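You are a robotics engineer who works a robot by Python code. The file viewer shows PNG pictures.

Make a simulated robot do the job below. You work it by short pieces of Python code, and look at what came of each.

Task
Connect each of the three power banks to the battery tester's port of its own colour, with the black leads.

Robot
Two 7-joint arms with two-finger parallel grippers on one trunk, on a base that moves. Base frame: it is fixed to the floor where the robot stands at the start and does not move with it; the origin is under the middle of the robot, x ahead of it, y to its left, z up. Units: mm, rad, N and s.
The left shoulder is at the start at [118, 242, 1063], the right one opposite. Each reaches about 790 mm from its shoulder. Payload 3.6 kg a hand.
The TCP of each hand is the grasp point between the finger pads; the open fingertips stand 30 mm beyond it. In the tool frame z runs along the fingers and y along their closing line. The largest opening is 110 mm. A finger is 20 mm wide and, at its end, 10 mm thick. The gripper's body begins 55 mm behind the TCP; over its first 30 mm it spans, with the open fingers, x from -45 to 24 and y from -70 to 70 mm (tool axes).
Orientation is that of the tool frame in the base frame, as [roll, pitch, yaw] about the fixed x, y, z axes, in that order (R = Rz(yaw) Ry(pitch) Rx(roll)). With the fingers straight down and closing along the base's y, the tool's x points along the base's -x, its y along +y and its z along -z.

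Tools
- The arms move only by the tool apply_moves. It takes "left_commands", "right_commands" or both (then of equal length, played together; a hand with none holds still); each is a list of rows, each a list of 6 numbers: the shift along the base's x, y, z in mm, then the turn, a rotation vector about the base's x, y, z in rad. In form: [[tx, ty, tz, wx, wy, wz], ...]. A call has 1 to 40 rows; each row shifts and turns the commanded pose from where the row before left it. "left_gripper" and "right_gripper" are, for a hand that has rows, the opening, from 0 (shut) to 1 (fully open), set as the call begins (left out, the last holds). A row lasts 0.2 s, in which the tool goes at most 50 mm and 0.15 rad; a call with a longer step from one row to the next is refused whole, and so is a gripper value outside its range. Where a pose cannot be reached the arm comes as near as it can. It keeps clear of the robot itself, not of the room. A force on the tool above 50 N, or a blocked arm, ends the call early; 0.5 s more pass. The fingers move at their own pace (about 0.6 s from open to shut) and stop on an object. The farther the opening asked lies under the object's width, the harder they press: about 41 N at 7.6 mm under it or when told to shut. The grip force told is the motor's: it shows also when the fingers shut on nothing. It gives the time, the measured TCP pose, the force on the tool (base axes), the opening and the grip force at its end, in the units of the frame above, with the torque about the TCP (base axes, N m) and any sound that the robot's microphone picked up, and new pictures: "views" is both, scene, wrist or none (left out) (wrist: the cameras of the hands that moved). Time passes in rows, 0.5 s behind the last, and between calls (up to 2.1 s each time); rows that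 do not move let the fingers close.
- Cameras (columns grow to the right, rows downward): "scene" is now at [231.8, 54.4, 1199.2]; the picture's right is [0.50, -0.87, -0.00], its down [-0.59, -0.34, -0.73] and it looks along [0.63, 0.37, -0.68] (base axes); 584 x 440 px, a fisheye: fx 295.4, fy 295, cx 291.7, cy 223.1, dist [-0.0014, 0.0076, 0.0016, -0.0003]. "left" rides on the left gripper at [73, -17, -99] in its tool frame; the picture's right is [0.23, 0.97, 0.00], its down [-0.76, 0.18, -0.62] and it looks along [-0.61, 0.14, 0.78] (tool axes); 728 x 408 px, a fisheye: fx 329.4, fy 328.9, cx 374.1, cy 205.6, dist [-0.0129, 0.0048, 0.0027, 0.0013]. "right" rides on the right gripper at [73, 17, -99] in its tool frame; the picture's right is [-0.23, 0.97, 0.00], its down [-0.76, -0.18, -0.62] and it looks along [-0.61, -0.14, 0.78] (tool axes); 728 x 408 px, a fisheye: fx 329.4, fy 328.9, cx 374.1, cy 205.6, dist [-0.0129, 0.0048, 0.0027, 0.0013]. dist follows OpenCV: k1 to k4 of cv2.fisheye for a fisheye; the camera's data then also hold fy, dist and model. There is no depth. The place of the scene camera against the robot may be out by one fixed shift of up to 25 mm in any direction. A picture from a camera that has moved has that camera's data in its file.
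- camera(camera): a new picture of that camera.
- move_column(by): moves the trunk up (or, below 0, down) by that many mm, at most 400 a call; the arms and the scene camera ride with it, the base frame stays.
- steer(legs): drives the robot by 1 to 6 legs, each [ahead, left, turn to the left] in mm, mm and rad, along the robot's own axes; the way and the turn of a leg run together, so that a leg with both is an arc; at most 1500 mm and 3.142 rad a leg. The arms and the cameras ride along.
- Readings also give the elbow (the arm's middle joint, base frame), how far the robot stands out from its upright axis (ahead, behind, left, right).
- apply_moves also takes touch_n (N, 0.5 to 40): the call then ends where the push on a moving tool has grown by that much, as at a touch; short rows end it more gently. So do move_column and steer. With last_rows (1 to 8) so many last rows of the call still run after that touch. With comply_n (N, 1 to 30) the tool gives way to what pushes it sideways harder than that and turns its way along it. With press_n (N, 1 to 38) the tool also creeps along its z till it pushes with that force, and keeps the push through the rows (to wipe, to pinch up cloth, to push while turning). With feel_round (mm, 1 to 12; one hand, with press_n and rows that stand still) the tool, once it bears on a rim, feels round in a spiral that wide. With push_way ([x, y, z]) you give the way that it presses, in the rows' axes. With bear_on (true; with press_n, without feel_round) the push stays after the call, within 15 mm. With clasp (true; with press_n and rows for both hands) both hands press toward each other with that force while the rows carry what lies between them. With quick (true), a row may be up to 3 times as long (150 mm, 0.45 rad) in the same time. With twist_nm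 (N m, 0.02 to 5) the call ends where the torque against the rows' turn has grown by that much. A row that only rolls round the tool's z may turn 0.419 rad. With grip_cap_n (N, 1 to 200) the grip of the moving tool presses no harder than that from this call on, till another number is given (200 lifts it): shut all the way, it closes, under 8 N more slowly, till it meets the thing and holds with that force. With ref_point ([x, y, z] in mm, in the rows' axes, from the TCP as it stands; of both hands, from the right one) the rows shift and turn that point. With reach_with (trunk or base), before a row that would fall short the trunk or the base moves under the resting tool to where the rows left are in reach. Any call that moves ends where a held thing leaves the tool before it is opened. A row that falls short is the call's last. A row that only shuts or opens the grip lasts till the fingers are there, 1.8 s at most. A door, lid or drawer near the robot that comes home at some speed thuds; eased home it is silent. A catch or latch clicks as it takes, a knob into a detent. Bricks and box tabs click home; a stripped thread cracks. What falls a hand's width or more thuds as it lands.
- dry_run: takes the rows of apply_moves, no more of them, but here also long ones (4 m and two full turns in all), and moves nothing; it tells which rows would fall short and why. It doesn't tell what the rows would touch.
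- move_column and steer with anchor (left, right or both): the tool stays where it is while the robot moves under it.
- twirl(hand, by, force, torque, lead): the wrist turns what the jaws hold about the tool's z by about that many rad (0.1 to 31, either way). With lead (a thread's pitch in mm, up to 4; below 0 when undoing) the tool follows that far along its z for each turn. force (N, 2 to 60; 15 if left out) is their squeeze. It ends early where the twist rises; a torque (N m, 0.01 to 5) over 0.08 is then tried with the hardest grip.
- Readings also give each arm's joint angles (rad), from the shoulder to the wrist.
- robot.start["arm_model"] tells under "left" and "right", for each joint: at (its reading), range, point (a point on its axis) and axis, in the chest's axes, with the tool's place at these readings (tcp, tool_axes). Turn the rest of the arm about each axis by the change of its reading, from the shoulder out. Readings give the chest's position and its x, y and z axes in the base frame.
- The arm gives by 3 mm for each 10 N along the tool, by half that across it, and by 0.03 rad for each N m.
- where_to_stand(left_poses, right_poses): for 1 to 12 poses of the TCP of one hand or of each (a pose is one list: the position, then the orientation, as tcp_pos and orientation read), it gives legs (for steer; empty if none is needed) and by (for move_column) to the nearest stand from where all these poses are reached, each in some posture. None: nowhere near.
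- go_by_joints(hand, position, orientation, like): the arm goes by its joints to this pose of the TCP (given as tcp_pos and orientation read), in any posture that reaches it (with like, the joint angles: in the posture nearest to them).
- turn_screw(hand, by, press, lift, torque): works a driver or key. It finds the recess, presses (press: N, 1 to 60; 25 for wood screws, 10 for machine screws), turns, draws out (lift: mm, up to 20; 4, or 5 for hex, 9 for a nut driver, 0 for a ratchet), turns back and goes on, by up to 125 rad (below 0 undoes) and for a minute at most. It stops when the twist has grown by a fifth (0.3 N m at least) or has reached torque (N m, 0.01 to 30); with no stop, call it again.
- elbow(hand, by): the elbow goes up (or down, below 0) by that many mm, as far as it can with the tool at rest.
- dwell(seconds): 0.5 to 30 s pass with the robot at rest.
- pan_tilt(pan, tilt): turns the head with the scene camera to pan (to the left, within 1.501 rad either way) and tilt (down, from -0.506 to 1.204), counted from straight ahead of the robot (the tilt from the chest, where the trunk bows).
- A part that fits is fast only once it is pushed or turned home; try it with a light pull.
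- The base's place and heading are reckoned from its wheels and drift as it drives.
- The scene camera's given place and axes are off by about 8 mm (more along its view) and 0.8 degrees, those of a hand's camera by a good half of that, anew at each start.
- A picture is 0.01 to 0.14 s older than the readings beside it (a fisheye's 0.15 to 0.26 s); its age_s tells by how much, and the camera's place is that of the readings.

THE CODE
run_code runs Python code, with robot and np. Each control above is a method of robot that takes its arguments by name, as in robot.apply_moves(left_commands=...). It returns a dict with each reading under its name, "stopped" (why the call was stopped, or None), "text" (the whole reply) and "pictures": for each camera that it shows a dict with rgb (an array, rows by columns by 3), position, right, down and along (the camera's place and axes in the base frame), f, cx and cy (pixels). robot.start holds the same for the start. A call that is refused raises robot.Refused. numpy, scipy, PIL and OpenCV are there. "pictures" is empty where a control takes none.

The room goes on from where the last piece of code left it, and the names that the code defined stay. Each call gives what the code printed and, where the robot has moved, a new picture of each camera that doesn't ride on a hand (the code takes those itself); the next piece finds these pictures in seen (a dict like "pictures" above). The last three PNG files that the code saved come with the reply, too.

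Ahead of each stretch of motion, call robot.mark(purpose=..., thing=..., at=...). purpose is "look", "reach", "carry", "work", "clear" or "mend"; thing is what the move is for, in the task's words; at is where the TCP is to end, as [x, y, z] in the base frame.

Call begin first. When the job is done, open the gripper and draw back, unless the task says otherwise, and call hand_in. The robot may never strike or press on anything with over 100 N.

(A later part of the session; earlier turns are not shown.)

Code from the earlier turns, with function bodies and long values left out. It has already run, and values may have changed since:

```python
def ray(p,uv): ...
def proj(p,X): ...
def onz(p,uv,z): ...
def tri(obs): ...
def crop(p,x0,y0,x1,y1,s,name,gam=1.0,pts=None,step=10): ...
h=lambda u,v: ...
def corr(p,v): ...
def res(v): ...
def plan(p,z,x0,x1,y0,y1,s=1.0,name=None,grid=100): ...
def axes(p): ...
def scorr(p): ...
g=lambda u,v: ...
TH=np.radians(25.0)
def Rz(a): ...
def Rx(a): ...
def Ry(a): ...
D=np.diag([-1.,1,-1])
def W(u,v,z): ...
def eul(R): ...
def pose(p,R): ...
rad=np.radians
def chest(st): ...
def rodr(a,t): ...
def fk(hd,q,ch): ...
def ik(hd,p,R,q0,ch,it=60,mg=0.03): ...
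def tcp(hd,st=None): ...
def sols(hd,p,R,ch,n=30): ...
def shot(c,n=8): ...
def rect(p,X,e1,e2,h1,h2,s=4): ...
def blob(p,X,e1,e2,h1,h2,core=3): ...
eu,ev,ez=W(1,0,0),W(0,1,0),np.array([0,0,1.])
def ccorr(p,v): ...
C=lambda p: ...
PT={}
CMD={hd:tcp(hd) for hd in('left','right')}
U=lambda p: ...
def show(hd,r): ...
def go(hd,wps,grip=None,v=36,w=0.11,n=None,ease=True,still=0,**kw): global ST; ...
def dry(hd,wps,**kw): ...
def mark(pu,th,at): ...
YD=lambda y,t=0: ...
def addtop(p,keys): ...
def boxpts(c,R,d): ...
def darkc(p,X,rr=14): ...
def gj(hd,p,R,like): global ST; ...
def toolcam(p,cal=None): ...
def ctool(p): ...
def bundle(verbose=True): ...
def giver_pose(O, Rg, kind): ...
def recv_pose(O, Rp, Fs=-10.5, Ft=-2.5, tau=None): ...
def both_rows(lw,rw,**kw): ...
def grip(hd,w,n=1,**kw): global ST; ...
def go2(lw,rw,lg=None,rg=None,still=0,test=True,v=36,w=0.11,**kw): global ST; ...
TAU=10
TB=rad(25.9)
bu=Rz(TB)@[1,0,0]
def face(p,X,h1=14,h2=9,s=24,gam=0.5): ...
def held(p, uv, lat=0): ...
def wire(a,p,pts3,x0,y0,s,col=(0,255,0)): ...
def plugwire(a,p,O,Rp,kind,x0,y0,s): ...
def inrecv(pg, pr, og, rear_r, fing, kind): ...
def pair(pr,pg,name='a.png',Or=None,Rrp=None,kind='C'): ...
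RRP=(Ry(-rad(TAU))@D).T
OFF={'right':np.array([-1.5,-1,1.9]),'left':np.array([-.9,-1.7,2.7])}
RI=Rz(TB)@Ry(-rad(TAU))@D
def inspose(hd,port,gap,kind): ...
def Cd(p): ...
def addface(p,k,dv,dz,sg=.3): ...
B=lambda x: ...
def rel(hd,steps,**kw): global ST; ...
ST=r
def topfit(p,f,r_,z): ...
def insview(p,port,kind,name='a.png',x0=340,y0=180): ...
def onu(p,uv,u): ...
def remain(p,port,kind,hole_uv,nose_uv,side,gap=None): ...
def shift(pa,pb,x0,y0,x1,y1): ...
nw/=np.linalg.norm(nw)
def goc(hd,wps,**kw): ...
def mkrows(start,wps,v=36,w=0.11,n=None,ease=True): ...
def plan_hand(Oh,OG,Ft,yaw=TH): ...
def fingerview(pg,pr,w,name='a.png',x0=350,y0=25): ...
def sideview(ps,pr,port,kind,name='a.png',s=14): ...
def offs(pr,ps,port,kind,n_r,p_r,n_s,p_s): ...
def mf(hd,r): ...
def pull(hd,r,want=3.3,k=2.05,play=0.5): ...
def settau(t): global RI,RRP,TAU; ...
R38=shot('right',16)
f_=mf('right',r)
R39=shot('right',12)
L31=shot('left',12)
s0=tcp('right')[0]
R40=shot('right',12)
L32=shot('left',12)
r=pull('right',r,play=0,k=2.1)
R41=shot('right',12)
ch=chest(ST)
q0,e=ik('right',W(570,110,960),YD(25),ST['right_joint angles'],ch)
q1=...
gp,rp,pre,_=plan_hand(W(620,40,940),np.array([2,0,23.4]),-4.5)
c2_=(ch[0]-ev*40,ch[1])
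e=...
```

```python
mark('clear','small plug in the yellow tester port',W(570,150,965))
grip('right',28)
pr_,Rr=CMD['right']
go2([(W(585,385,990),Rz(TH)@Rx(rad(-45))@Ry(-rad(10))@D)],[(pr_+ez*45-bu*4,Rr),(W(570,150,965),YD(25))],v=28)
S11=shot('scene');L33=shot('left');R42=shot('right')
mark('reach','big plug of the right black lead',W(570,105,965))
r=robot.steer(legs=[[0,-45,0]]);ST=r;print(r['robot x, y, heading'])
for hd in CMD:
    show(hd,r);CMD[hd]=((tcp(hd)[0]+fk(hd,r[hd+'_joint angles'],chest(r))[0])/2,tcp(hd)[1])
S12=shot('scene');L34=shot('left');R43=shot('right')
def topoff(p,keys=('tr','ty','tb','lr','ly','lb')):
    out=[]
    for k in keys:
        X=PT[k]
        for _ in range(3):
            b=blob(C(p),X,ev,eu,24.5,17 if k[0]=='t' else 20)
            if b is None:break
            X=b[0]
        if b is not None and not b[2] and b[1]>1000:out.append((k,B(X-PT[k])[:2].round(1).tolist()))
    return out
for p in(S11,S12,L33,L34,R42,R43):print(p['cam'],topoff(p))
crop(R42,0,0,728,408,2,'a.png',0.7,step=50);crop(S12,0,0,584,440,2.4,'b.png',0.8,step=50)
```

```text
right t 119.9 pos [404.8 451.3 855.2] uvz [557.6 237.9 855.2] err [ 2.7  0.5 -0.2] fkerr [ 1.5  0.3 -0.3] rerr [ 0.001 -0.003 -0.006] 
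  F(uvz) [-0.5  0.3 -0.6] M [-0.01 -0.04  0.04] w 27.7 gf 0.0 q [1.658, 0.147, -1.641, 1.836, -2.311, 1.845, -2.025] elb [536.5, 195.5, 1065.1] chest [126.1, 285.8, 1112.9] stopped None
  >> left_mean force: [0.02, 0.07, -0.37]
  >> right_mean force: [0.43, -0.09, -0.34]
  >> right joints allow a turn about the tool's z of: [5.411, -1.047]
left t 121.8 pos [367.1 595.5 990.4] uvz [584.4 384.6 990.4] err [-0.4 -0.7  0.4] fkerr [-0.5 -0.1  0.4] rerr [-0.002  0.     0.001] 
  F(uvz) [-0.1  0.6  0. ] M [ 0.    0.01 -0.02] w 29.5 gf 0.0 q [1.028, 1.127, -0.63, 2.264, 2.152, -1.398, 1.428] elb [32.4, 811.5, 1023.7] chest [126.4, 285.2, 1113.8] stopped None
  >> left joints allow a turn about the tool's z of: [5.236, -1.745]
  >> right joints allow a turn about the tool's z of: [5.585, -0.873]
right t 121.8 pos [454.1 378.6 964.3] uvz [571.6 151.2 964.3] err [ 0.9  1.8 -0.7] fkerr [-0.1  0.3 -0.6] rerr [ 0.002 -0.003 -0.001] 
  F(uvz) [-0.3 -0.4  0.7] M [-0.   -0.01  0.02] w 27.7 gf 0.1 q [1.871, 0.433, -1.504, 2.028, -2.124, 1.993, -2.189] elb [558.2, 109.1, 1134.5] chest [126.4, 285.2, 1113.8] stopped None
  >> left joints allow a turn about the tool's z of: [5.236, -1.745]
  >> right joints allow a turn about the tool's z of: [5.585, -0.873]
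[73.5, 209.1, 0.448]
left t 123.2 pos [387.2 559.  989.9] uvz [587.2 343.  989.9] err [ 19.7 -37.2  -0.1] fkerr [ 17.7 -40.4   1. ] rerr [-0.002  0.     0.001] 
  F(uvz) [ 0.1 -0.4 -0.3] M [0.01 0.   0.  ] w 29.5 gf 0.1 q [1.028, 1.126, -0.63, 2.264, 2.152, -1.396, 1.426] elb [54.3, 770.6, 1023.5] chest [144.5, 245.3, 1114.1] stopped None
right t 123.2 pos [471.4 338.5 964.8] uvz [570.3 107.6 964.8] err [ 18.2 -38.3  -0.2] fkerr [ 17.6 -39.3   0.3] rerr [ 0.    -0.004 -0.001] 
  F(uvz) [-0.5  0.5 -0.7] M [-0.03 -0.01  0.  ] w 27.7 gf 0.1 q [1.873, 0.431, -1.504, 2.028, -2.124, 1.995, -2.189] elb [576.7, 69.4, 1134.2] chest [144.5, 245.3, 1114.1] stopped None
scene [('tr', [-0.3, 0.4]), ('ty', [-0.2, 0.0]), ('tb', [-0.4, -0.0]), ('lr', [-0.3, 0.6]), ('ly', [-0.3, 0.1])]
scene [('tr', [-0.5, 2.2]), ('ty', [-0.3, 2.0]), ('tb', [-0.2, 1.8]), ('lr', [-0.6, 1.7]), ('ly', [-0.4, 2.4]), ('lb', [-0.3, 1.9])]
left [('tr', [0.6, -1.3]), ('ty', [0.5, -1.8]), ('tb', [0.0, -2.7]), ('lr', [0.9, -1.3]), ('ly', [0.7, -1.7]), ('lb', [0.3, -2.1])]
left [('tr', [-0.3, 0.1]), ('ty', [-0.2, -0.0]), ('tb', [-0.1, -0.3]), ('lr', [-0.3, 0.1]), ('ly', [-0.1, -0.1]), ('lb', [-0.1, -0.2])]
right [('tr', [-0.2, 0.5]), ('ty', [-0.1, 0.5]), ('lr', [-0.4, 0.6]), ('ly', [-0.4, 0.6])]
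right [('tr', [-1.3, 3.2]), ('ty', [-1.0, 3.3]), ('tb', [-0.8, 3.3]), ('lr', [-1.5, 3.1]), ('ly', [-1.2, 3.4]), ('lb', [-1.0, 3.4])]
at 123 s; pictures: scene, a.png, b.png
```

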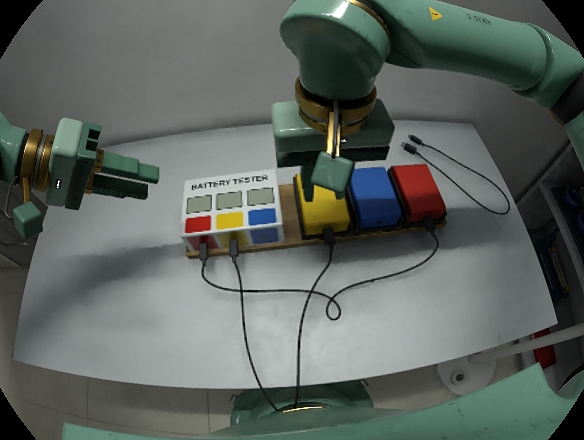

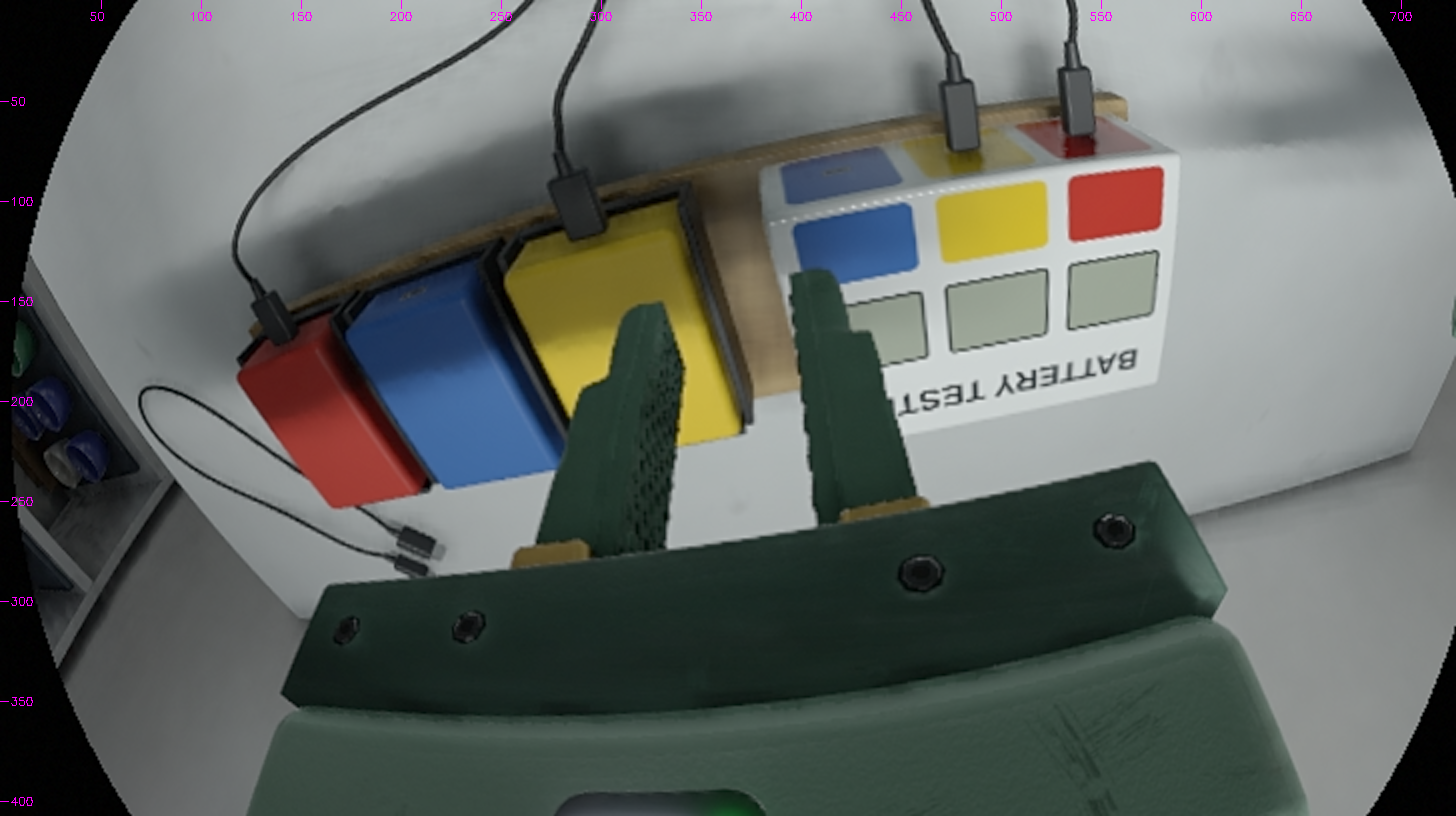

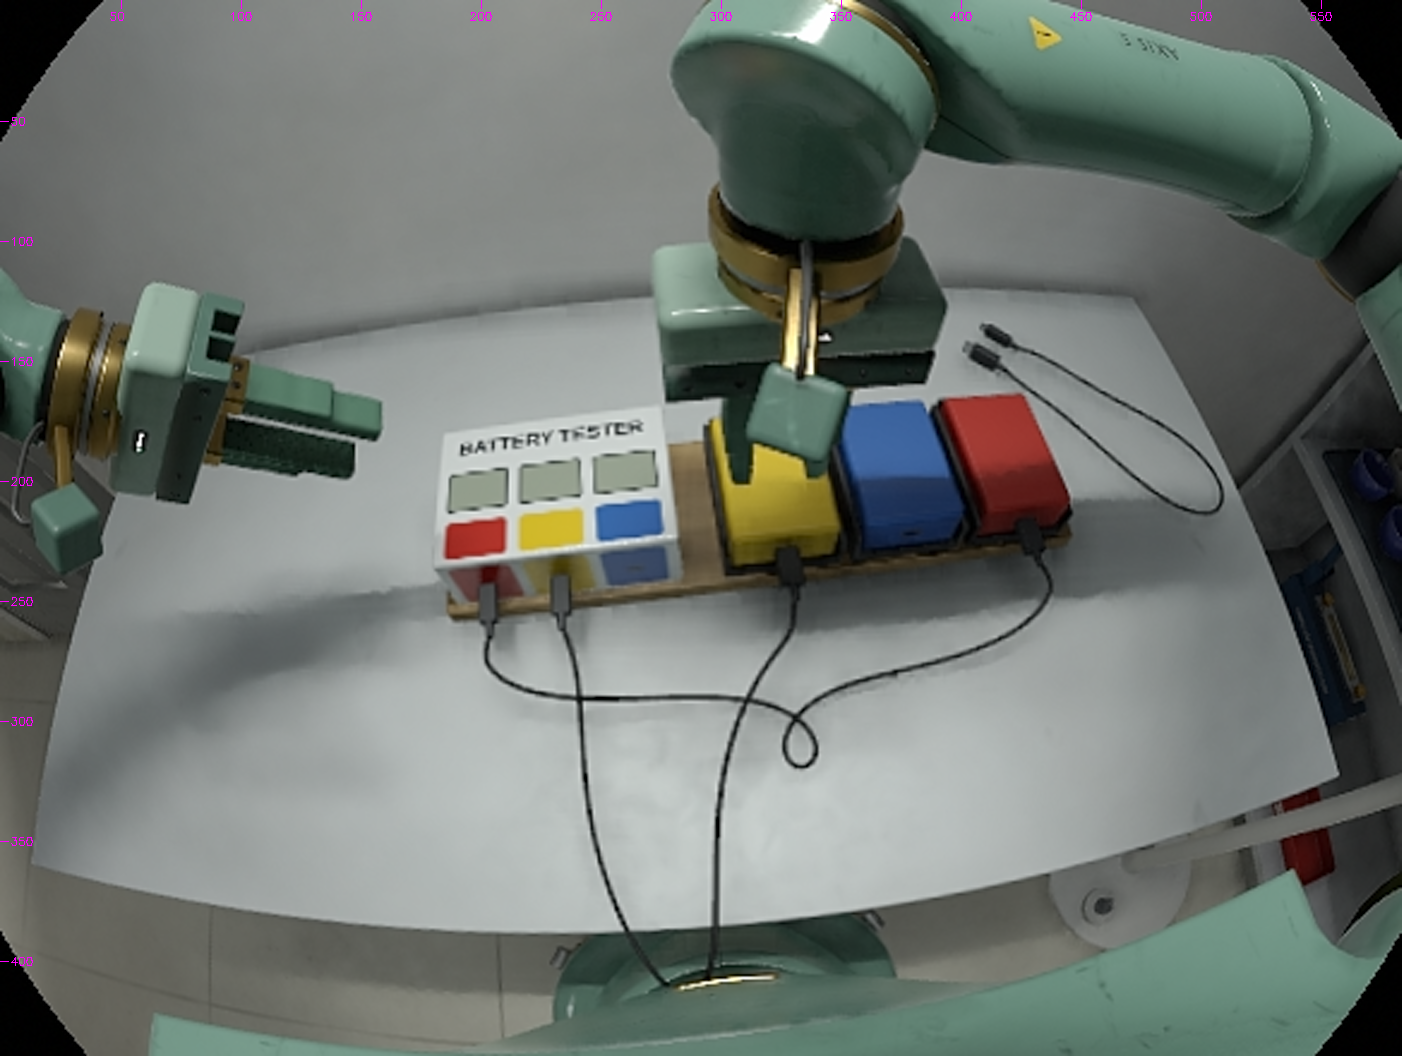

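```python
for k in PT:PT[k]=PT[k]+Rz(TB)@[-.5,2.0,0]
F=np.array([765.5,214,796.8]);yw=70.5;fw=Rz(rad(yw))@[1,0,0];pp=F-fw*36;pp[2]=868
mark('reach','big plug of the right black lead',pp)
gj('right',W(650,-110,958),YD(66),[2.05,.95,-1.78,1.9,2.31,-1.88,.7])
goc('right',[(pp+ez*40-eu*15,YD(yw)),(pp,YD(yw))],grip=40,v=30)
R44=shot('right');crop(R44,280,60,480,240,6,'a.png',0.6,pts=[proj(C(R44),F)]);crop(R44,0,0,728,408,2,'b.png',0.7,step=50)
```

```text
right t 128.4 pos [635.7 172.9 957.7] uvz [ 649.2 -112.   957.7] err [ 0.1 -2.1 -0.3] fkerr [-1.6 -1.   0.4] rerr [ 0.002 -0.    -0.002] 
  F(uvz) [ 0.4 -0.1  0.1] M [-0.02 -0.    0.  ] w 27.7 gf 0.0 q [2.061, 0.983, -1.784, 1.909, 2.304, -1.857, 0.794] elb [545.6, -100.6, 1157.3] chest [144.8, 246.1, 1113.7] stopped None
right t 130.1 pos [753.8 177.9 867.2] uvz [ 758.4 -157.3  867.2] err [ 0.3 -2.2 -0.8] fkerr [-0.9 -1.3  0.7] rerr [0.002 0.001 0.001] 
  F(uvz) [-0.4 -0.7 -0.2] M [-0.02 -0.01  0.01] w 39.9 gf 0.0 q [1.766, 0.792, -1.693, 1.326, 2.11, -1.712, 0.272] elb [569.6, -40.6, 1098.7] chest [144.9, 245.9, 1113.8] stopped None
  >> right joints allow a turn about the tool's z of: [2.967, -3.491]
at 130 s; pictures: scene, a.png, b.png
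```

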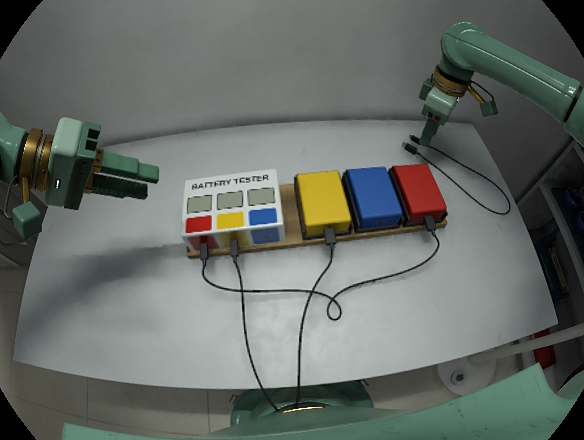

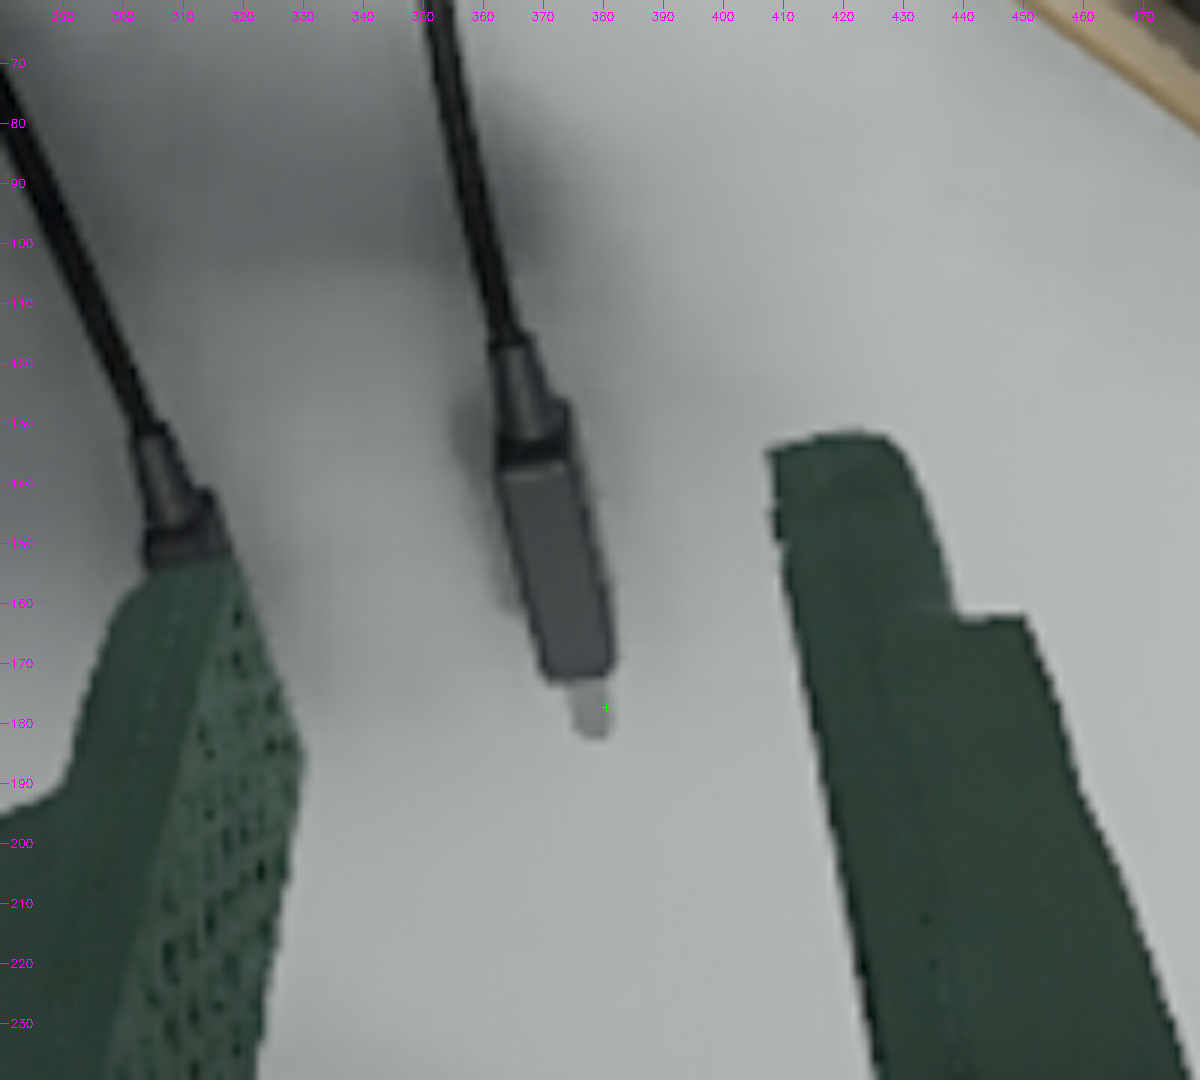

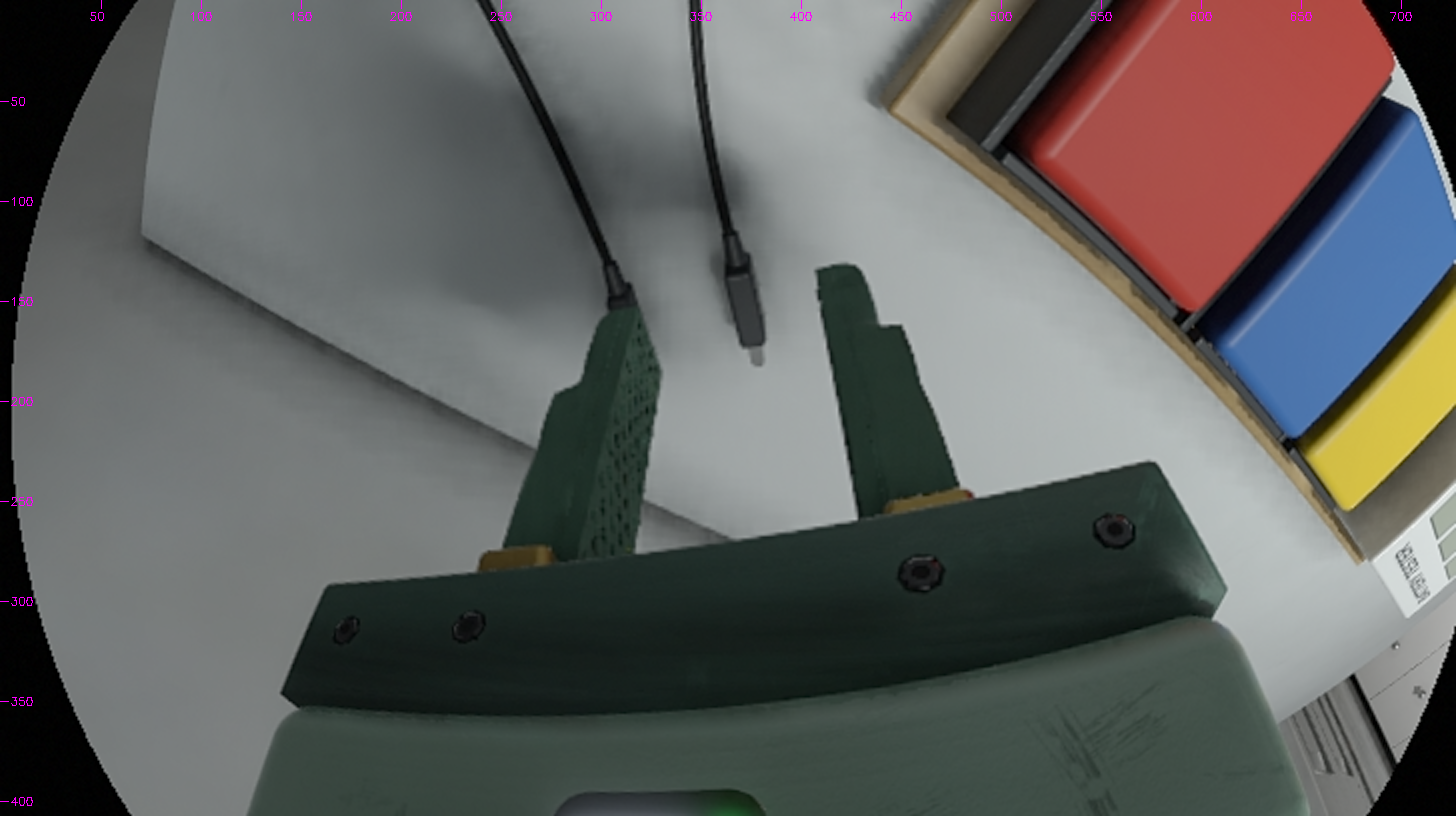

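```python
F,yw=topfit(R44,(375.8,173),(368,136),797)
fw=Rz(rad(yw))@[1,0,0];OFF['right']=(ctool(R44)[0]-CMD['right'][0]+np.array([-.3,-1.8,0]))/2
p=F+fw*2.8-OFF['right'];p[2]=813
print([onz(C(R44),h(*uv),781)@nw for uv in[(143,235),(530,449),(730,540)]],F@nw)
mark('reach','big plug of the right black lead',p)
goc('right',[(p+ez*22-fw*4,YD(yw)),(p,YD(yw))],grip=26,v=15)
R45=shot('right');crop(R45,310,70,430,210,6,'a.png',0.55);print(ctool(R45)[0]-CMD['right'][0])
```

```text
front [766.237 209.364 797.   ] len 26.7389341908608 yaw 67.85714764017511 camoff [-1.645 -2.771  1.27 ]
[np.float64(883.8195633061925), np.float64(885.6822554647332), np.float64(885.4748143868345)] 787.0019095248832
right t 131.6 pos [767.9 213.7 812.6] uvz [ 786.3 -130.9  812.6] err [-0.4 -0.5 -0.4] fkerr [-1.  -0.7  0.5] rerr [-0.001  0.004  0.006] 
  F(uvz) [0.  0.  0.2] M [-0.01  0.    0.03] w 25.5 gf 0.0 q [1.651, 0.627, -1.679, 1.096, 2.039, -1.613, 0.215] elb [574.3, 5.9, 1070.4] chest [145.0, 245.9, 1113.7] stopped None
  >> right joints allow a turn about the tool's z of: [2.967, -3.316]
[-0.207  0.246  0.607]
at 132 s; pictures: scene, a.png
```

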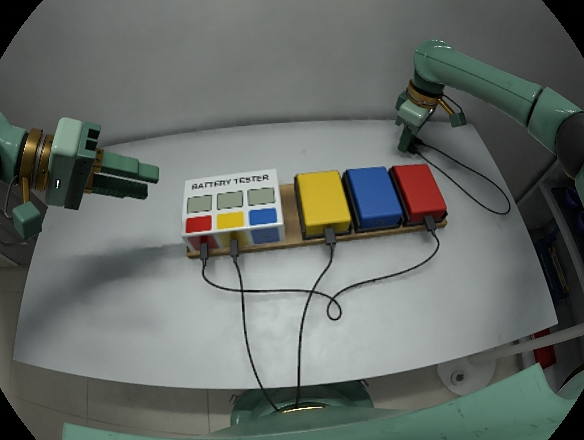

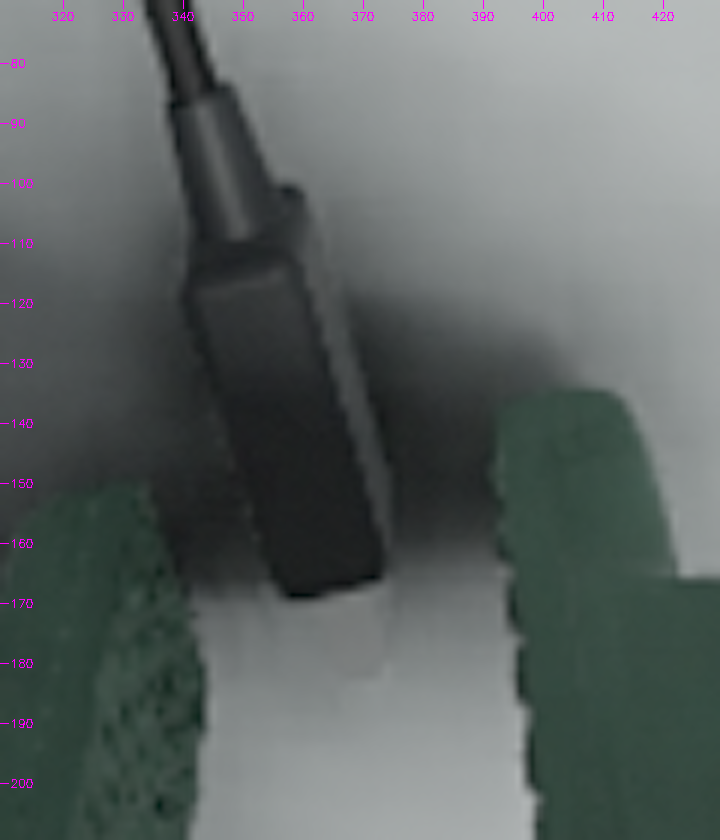

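```python
tc,Rt=ctool(R45)
Xs=[Rt.T@(onz(C(R45),uv,797)-tc) for uv in[(364.8,168),(349.5,114.5)]];print(Xs)
go('right',[(CMD['right'][0]-fw*(Xs[0][0]-2.8),CMD['right'][1])],n=1)
r=grip('right',0);assert 6.5<r['right_width']<10
R46=shot('right')
OG=np.array([2.3,0,23.8]);settau(10)
gp,rp,pre,WANT=plan_hand(W(620,60,935),OG,-4.5)
pre=(pre[0]+pre[1]@np.array([-2,0.8,1.5]),pre[1])
mark('carry','big plug of the right black lead',gp[0])
pr_,Rr=CMD['right']
go2([(pre[0]+ev*130+ez*25,pre[1]),(pre[0]+ev*35+ez*20,pre[1]),pre],[(pr_+ez*70-eu*15,Rr),(W(690,-50,935),Rz(rad(45))@Rx(rad(22))@D),gp],lg=32,v=26,w=.1,still=1)
S13=shot('scene');L35=shot('left');R47=shot('right')
pair(L35,R47,Or=WANT+[0,0,25],Rrp=RRP,kind='A');crop(S13,200,80,560,340,4,'b.png',0.8,step=50);print(WANT);fingerview(R47,L35,31.7,'c.png',x0=335)
```

```text
[array([ 4.275,  0.188, 16.615]), array([29.792,  0.242, 16.66 ])]
right t 132.3 pos [768.2 213.7 813.9] uvz [ 786.5 -131.   813.9] err [0.5 0.8 0.9] fkerr [-0.9 -0.2  1.8] rerr [0.001 0.003 0.006] 
  F(uvz) [0.2 0.2 0.7] M [-0.    0.02 -0.01] w 25.5 gf 0.1 q [1.653, 0.634, -1.679, 1.107, 2.037, -1.611, 0.218] elb [578.1, 6.5, 1068.2] chest [144.9, 246.0, 1113.8] stopped None
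  >> right joints allow a turn about the tool's z of: [2.967, -3.316]
right t 132.8 pos [766.2 213.  813.1] uvz [ 784.4 -130.8  813.1] err [-1.5  0.1  0.1] fkerr [-1.5 -0.6  0.1] rerr [ 0.001  0.003 -0.004] 
  F(uvz) [ 0.2  0.2 -0.2] M [0.   0.   0.02] w 7.5 gf 41.2 q [1.651, 0.634, -1.681, 1.108, 2.035, -1.609, 0.229] elb [578.1, 6.5, 1068.2] chest [144.9, 246.0, 1113.7] stopped None
  >> left_mean force: [0.0, 0.04, 0.0]
  >> right_mean force: [0.02, 0.2, -0.05]
  >> right joints allow a turn about the tool's z of: [2.967, -3.316]
left t 136.2 pos [497.5 332.6 965.9] uvz [591.5  91.2 965.9] err [ 0.2 -2.6 -1.6] fkerr [-0.3 -2.4 -0.1] rerr [-0.002  0.     0.001] 
  F(uvz) [-0.4  0.3  0.2] M [ 0.02  0.   -0.02] w 33.0 gf 0.0 q [1.279, 0.328, -1.073, 2.079, 1.541, -1.51, 2.035] elb [270.2, 657.6, 971.0] chest [145.4, 245.5, 1113.8] stopped None
  >> left joints allow a turn about the tool's z of: [5.061, -0.873]
  >> right joints allow a turn about the tool's z of: [2.443, -5.061]
right t 136.2 pos [545.2 300.8 952.2] uvz [621.2  42.2 952.2] err [-0.6 -1.3  0.4] fkerr [-0.8 -0.9  0.2] rerr [-0.002  0.005 -0.001] 
  F(uvz) [ 0.3 -0.8 -0.5] M [-0.03 -0.01  0.  ] w 7.4 gf 41.2 q [1.756, 1.002, -1.602, 2.035, 2.281, -1.021, 1.133] elb [548.8, -101.7, 1102.8] chest [145.4, 245.5, 1113.8] stopped None
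  >> left joints allow a turn about the tool's z of: [5.061, -0.873]
  >> right joints allow a turn about the tool's z of: [2.443, -5.061]
[-21.122   0.     27.392]
[[381.3, 78.9], [383.7, 105.6], [397.4, 116.1], [403.4, 150.7]]
at 137 s; pictures: scene, a.png, b.png, c.png
```

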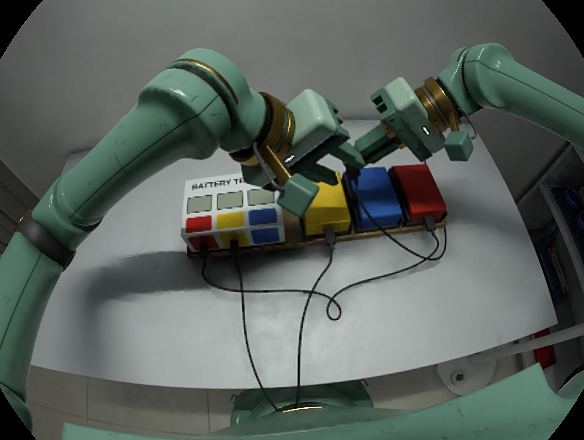

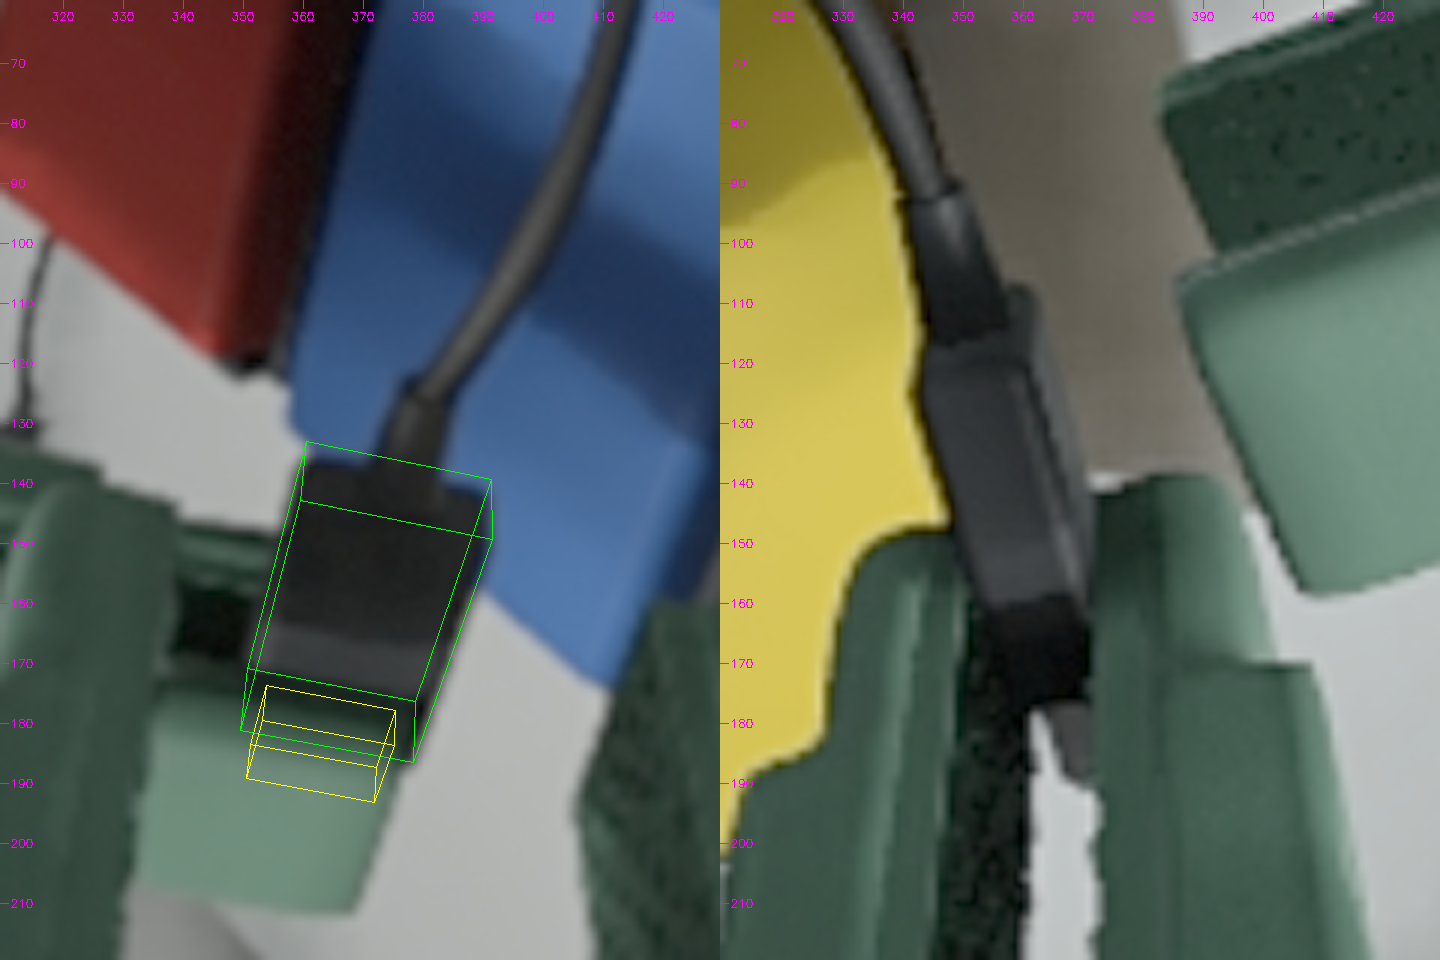

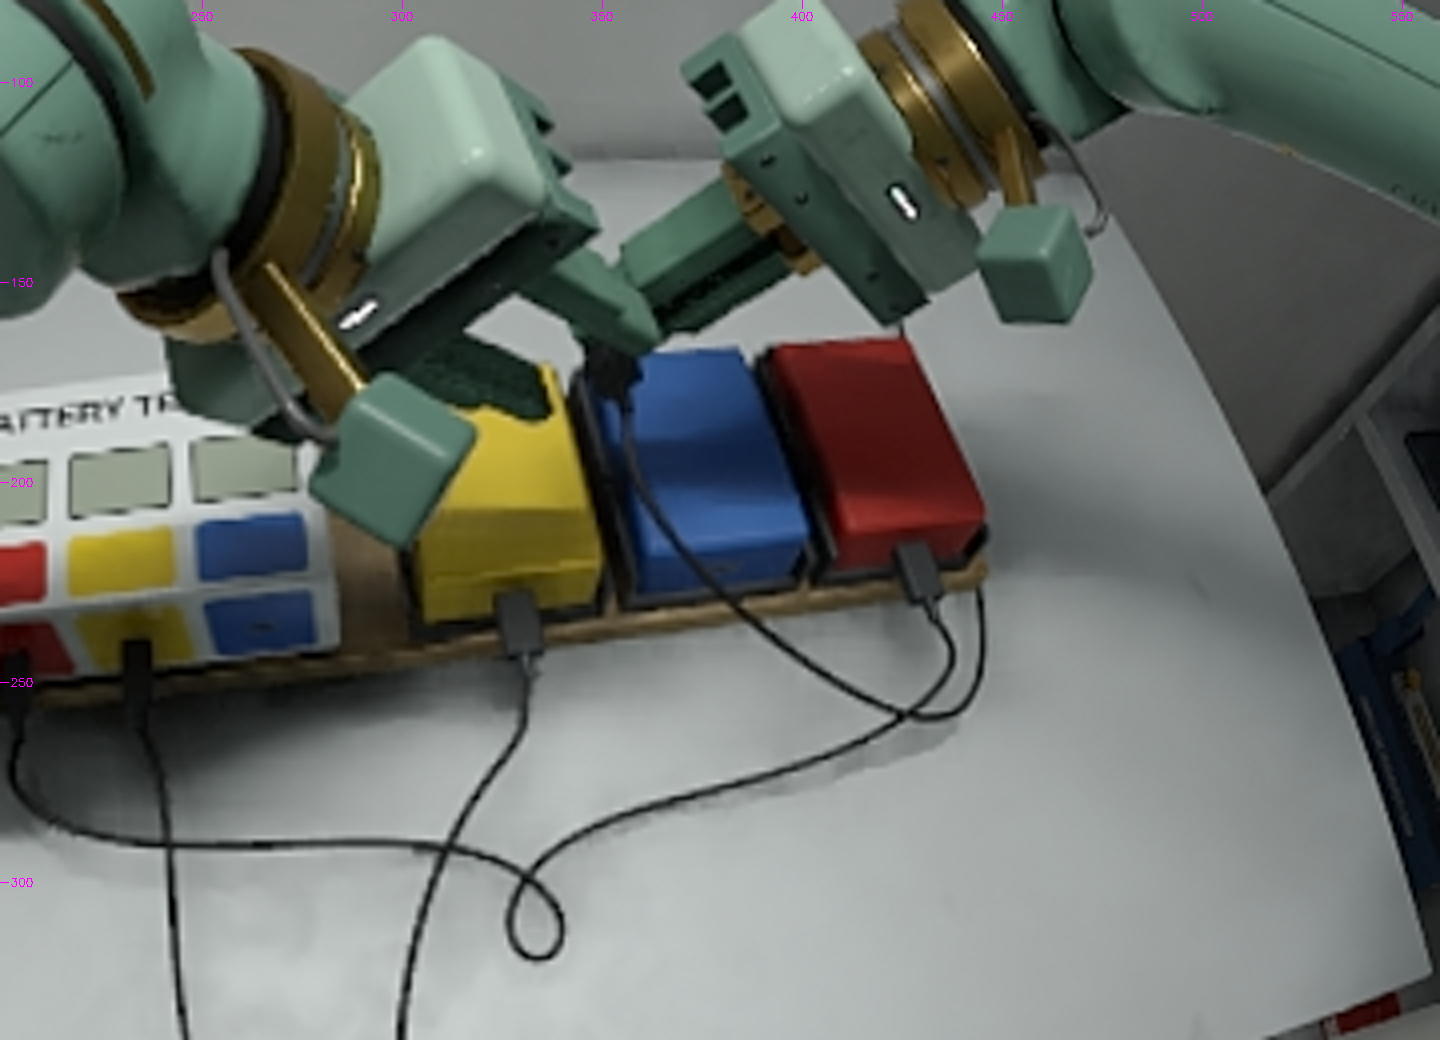

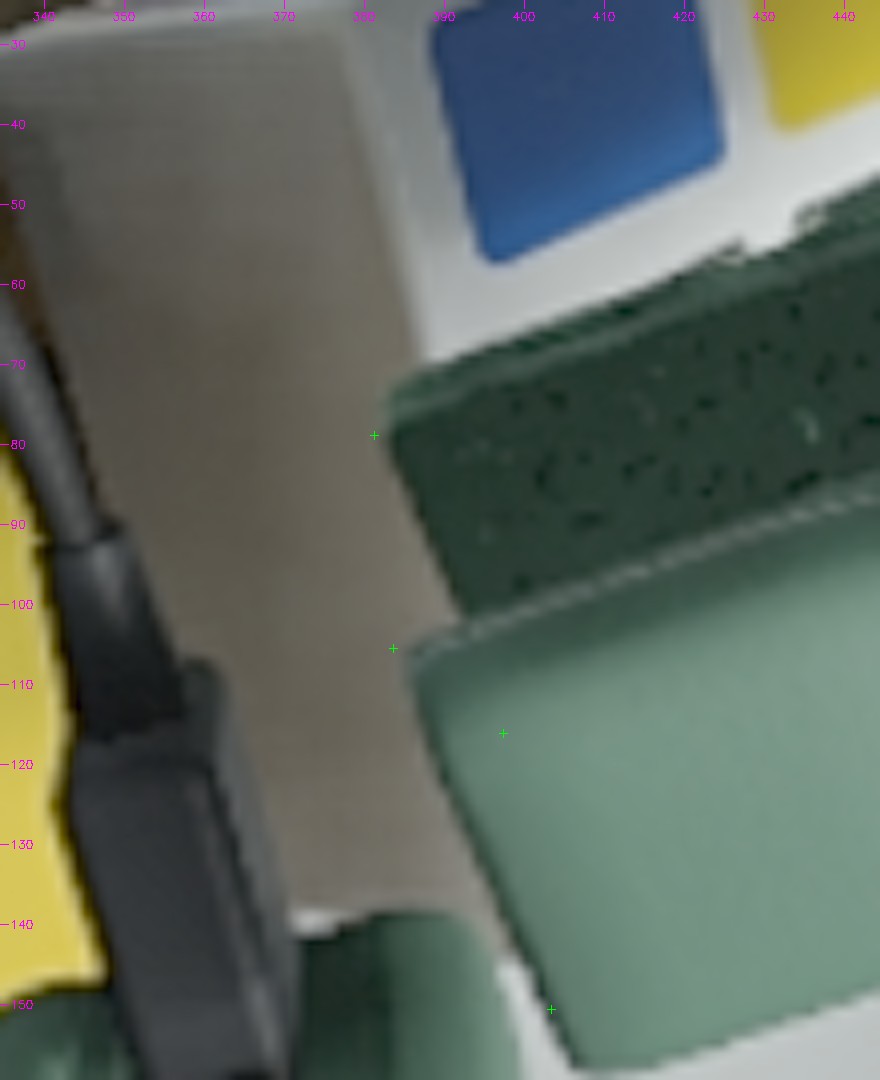

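```python
OG=np.array([0.8,0,23.6])
Or=inrecv(R47,L35,OG,(375,138.3),[(np.array([9.8,17.3,29.8]),(383,77.5)),(np.array([9.8,-17.3,29.8]),(385.5,105.3))],'A')
WANT=np.array([-22.2,0,27.5]);print(Or,Or-WANT)
dd=Or-WANT+[1.0,-.3,-1.0];print(dd)
assert np.abs(dd-[0,0,25]).max()<6
p=CMD['left'][0]+CMD['left'][1]@dd
mark('reach','big plug of the right black lead',p)
go('left',[(p,CMD['left'][1])],v=7,touch_n=4)
L36=shot('left');R48=shot('right');pair(L36,R48,Or=WANT,Rrp=RRP,kind='A')
```

```text
delta [-0.602  2.227 -1.265] [ 0.647 -1.175 -0.538  0.162 -0.243 -0.823 -0.06   0.223 -0.127]
[-20.781  -0.231  50.596] [ 1.419 -0.231 23.096]
[ 2.419 -0.531 22.096]
left t 138.0 pos [504.9 320.9 951.5] uvz [593.2  77.5 951.5] err [-0.5 -0.4 -0.7] fkerr [-0.9 -0.4 -0.6] rerr [-0.002  0.     0.001] 
  F(uvz) [ 0.3 -0.1 -0.1] M [-0.   -0.01  0.01] w 33.0 gf 0.1 q [1.251, 0.29, -1.1, 2.04, 1.482, -1.489, 2.016] elb [275.3, 647.2, 962.8] chest [145.5, 245.6, 1113.8] stopped None
  >> left joints allow a turn about the tool's z of: [5.061, -0.873]
at 138 s; pictures: scene, a.png
```

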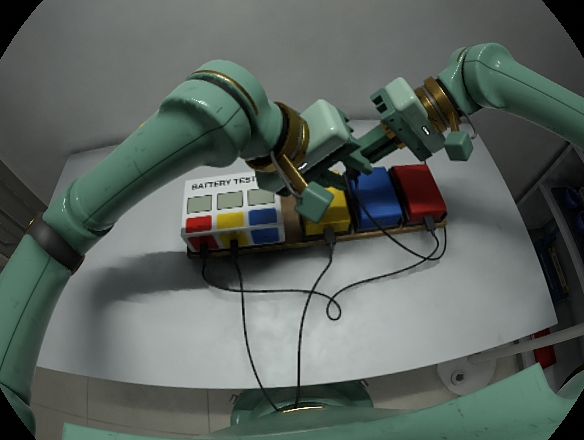

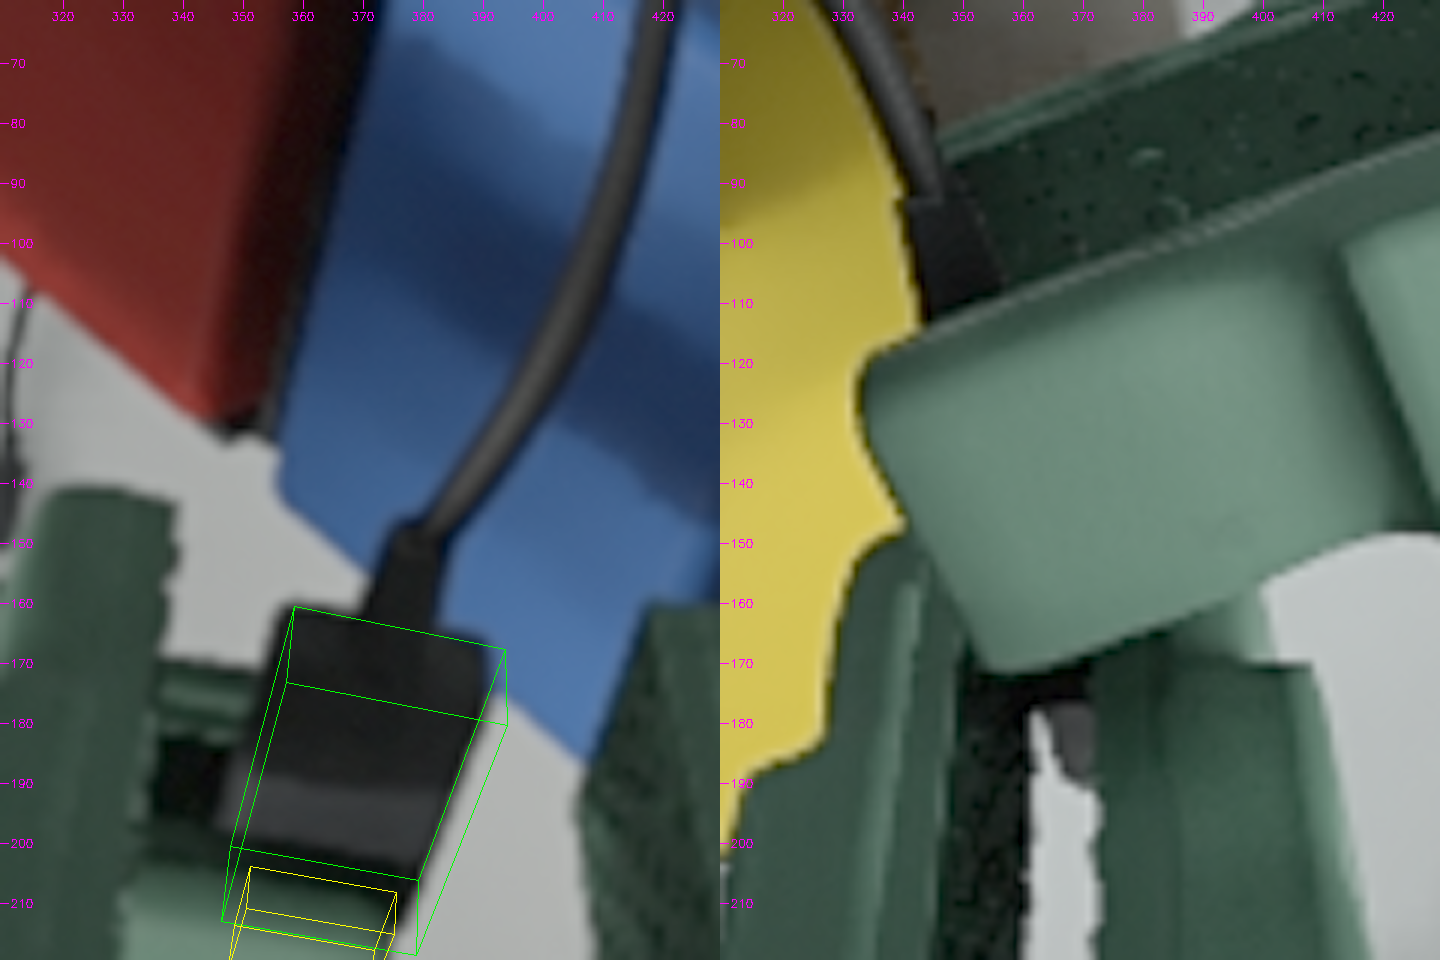

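```python
p=CMD['left'][0]+CMD['left'][1]@np.array([-2,-1.3,3.7])
go('left',[(p,CMD['left'][1])],n=2,still=1)
L36=shot('left');R48=shot('right');pair(L36,R48,Or=WANT,Rrp=RRP,kind='A')
OR=np.array([-22.3,0,27.5]);OFF['left']=np.mean([ctool(L36)[0]-CMD['left'][0],ctool(L35)[0]-pre[0]],0);print(OFF)
pi=inspose('left',PT['bb'],6,'A');print(U(pi))
pl,Rl=CMD['left'];pr_,Rr=CMD['right']
rw=[(pr_-Rr[:,2]*25+eu*5,Rr),(W(615,-55,962),Rr),(W(600,-122,910),Rz(TH)@Rx(rad(36))@D)]
lw=[(pl-eu*22,Rl),(W(533,30,905),Rz(TH)@Rx(rad(-20))@Ry(-rad(TAU))@D),(pi-bu*8+ez*12,RI),(pi,RI)]
print(robot.dry_run(**both_rows(lw,rw,v=20,w=.1))['text'])
q,e=ik('right',*rw[-1],ST['right_joint angles'],chest(ST));print(q,U(fk('right',q,chest(ST))[2][3]),U(fk('right',q,chest(ST))[2][4]))
```

```text
left t 139.0 pos [510.1 318.7 949.5] uvz [597.   73.3 949.5] err [ 1.  -0.7 -1.3] fkerr [ 0.3 -0.4 -0.5] rerr [-0.002  0.     0.001] 
  F(uvz) [ 0.6 -0.4 -0.8] M [0.   0.03 0.01] w 33.0 gf 0.1 q [1.25, 0.278, -1.101, 2.019, 1.475, -1.482, 2.005] elb [275.5, 642.0, 962.6] chest [145.5, 245.6, 1113.8] stopped None
  >> left joints allow a turn about the tool's z of: [5.061, -1.047]
{'right': array([-0.972, -2.285,  0.635]), 'left': array([-0.41 , -3.06 ,  1.347])}
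[540.936   2.456 847.99 ]
every row is in reach
[ 1.711  1.364 -1.629  1.98   2.425 -1.314  0.834] [ 352.256 -378.817 1100.284] [ 443.067 -348.537 1087.233]
at 139 s; pictures: scene, a.png
```

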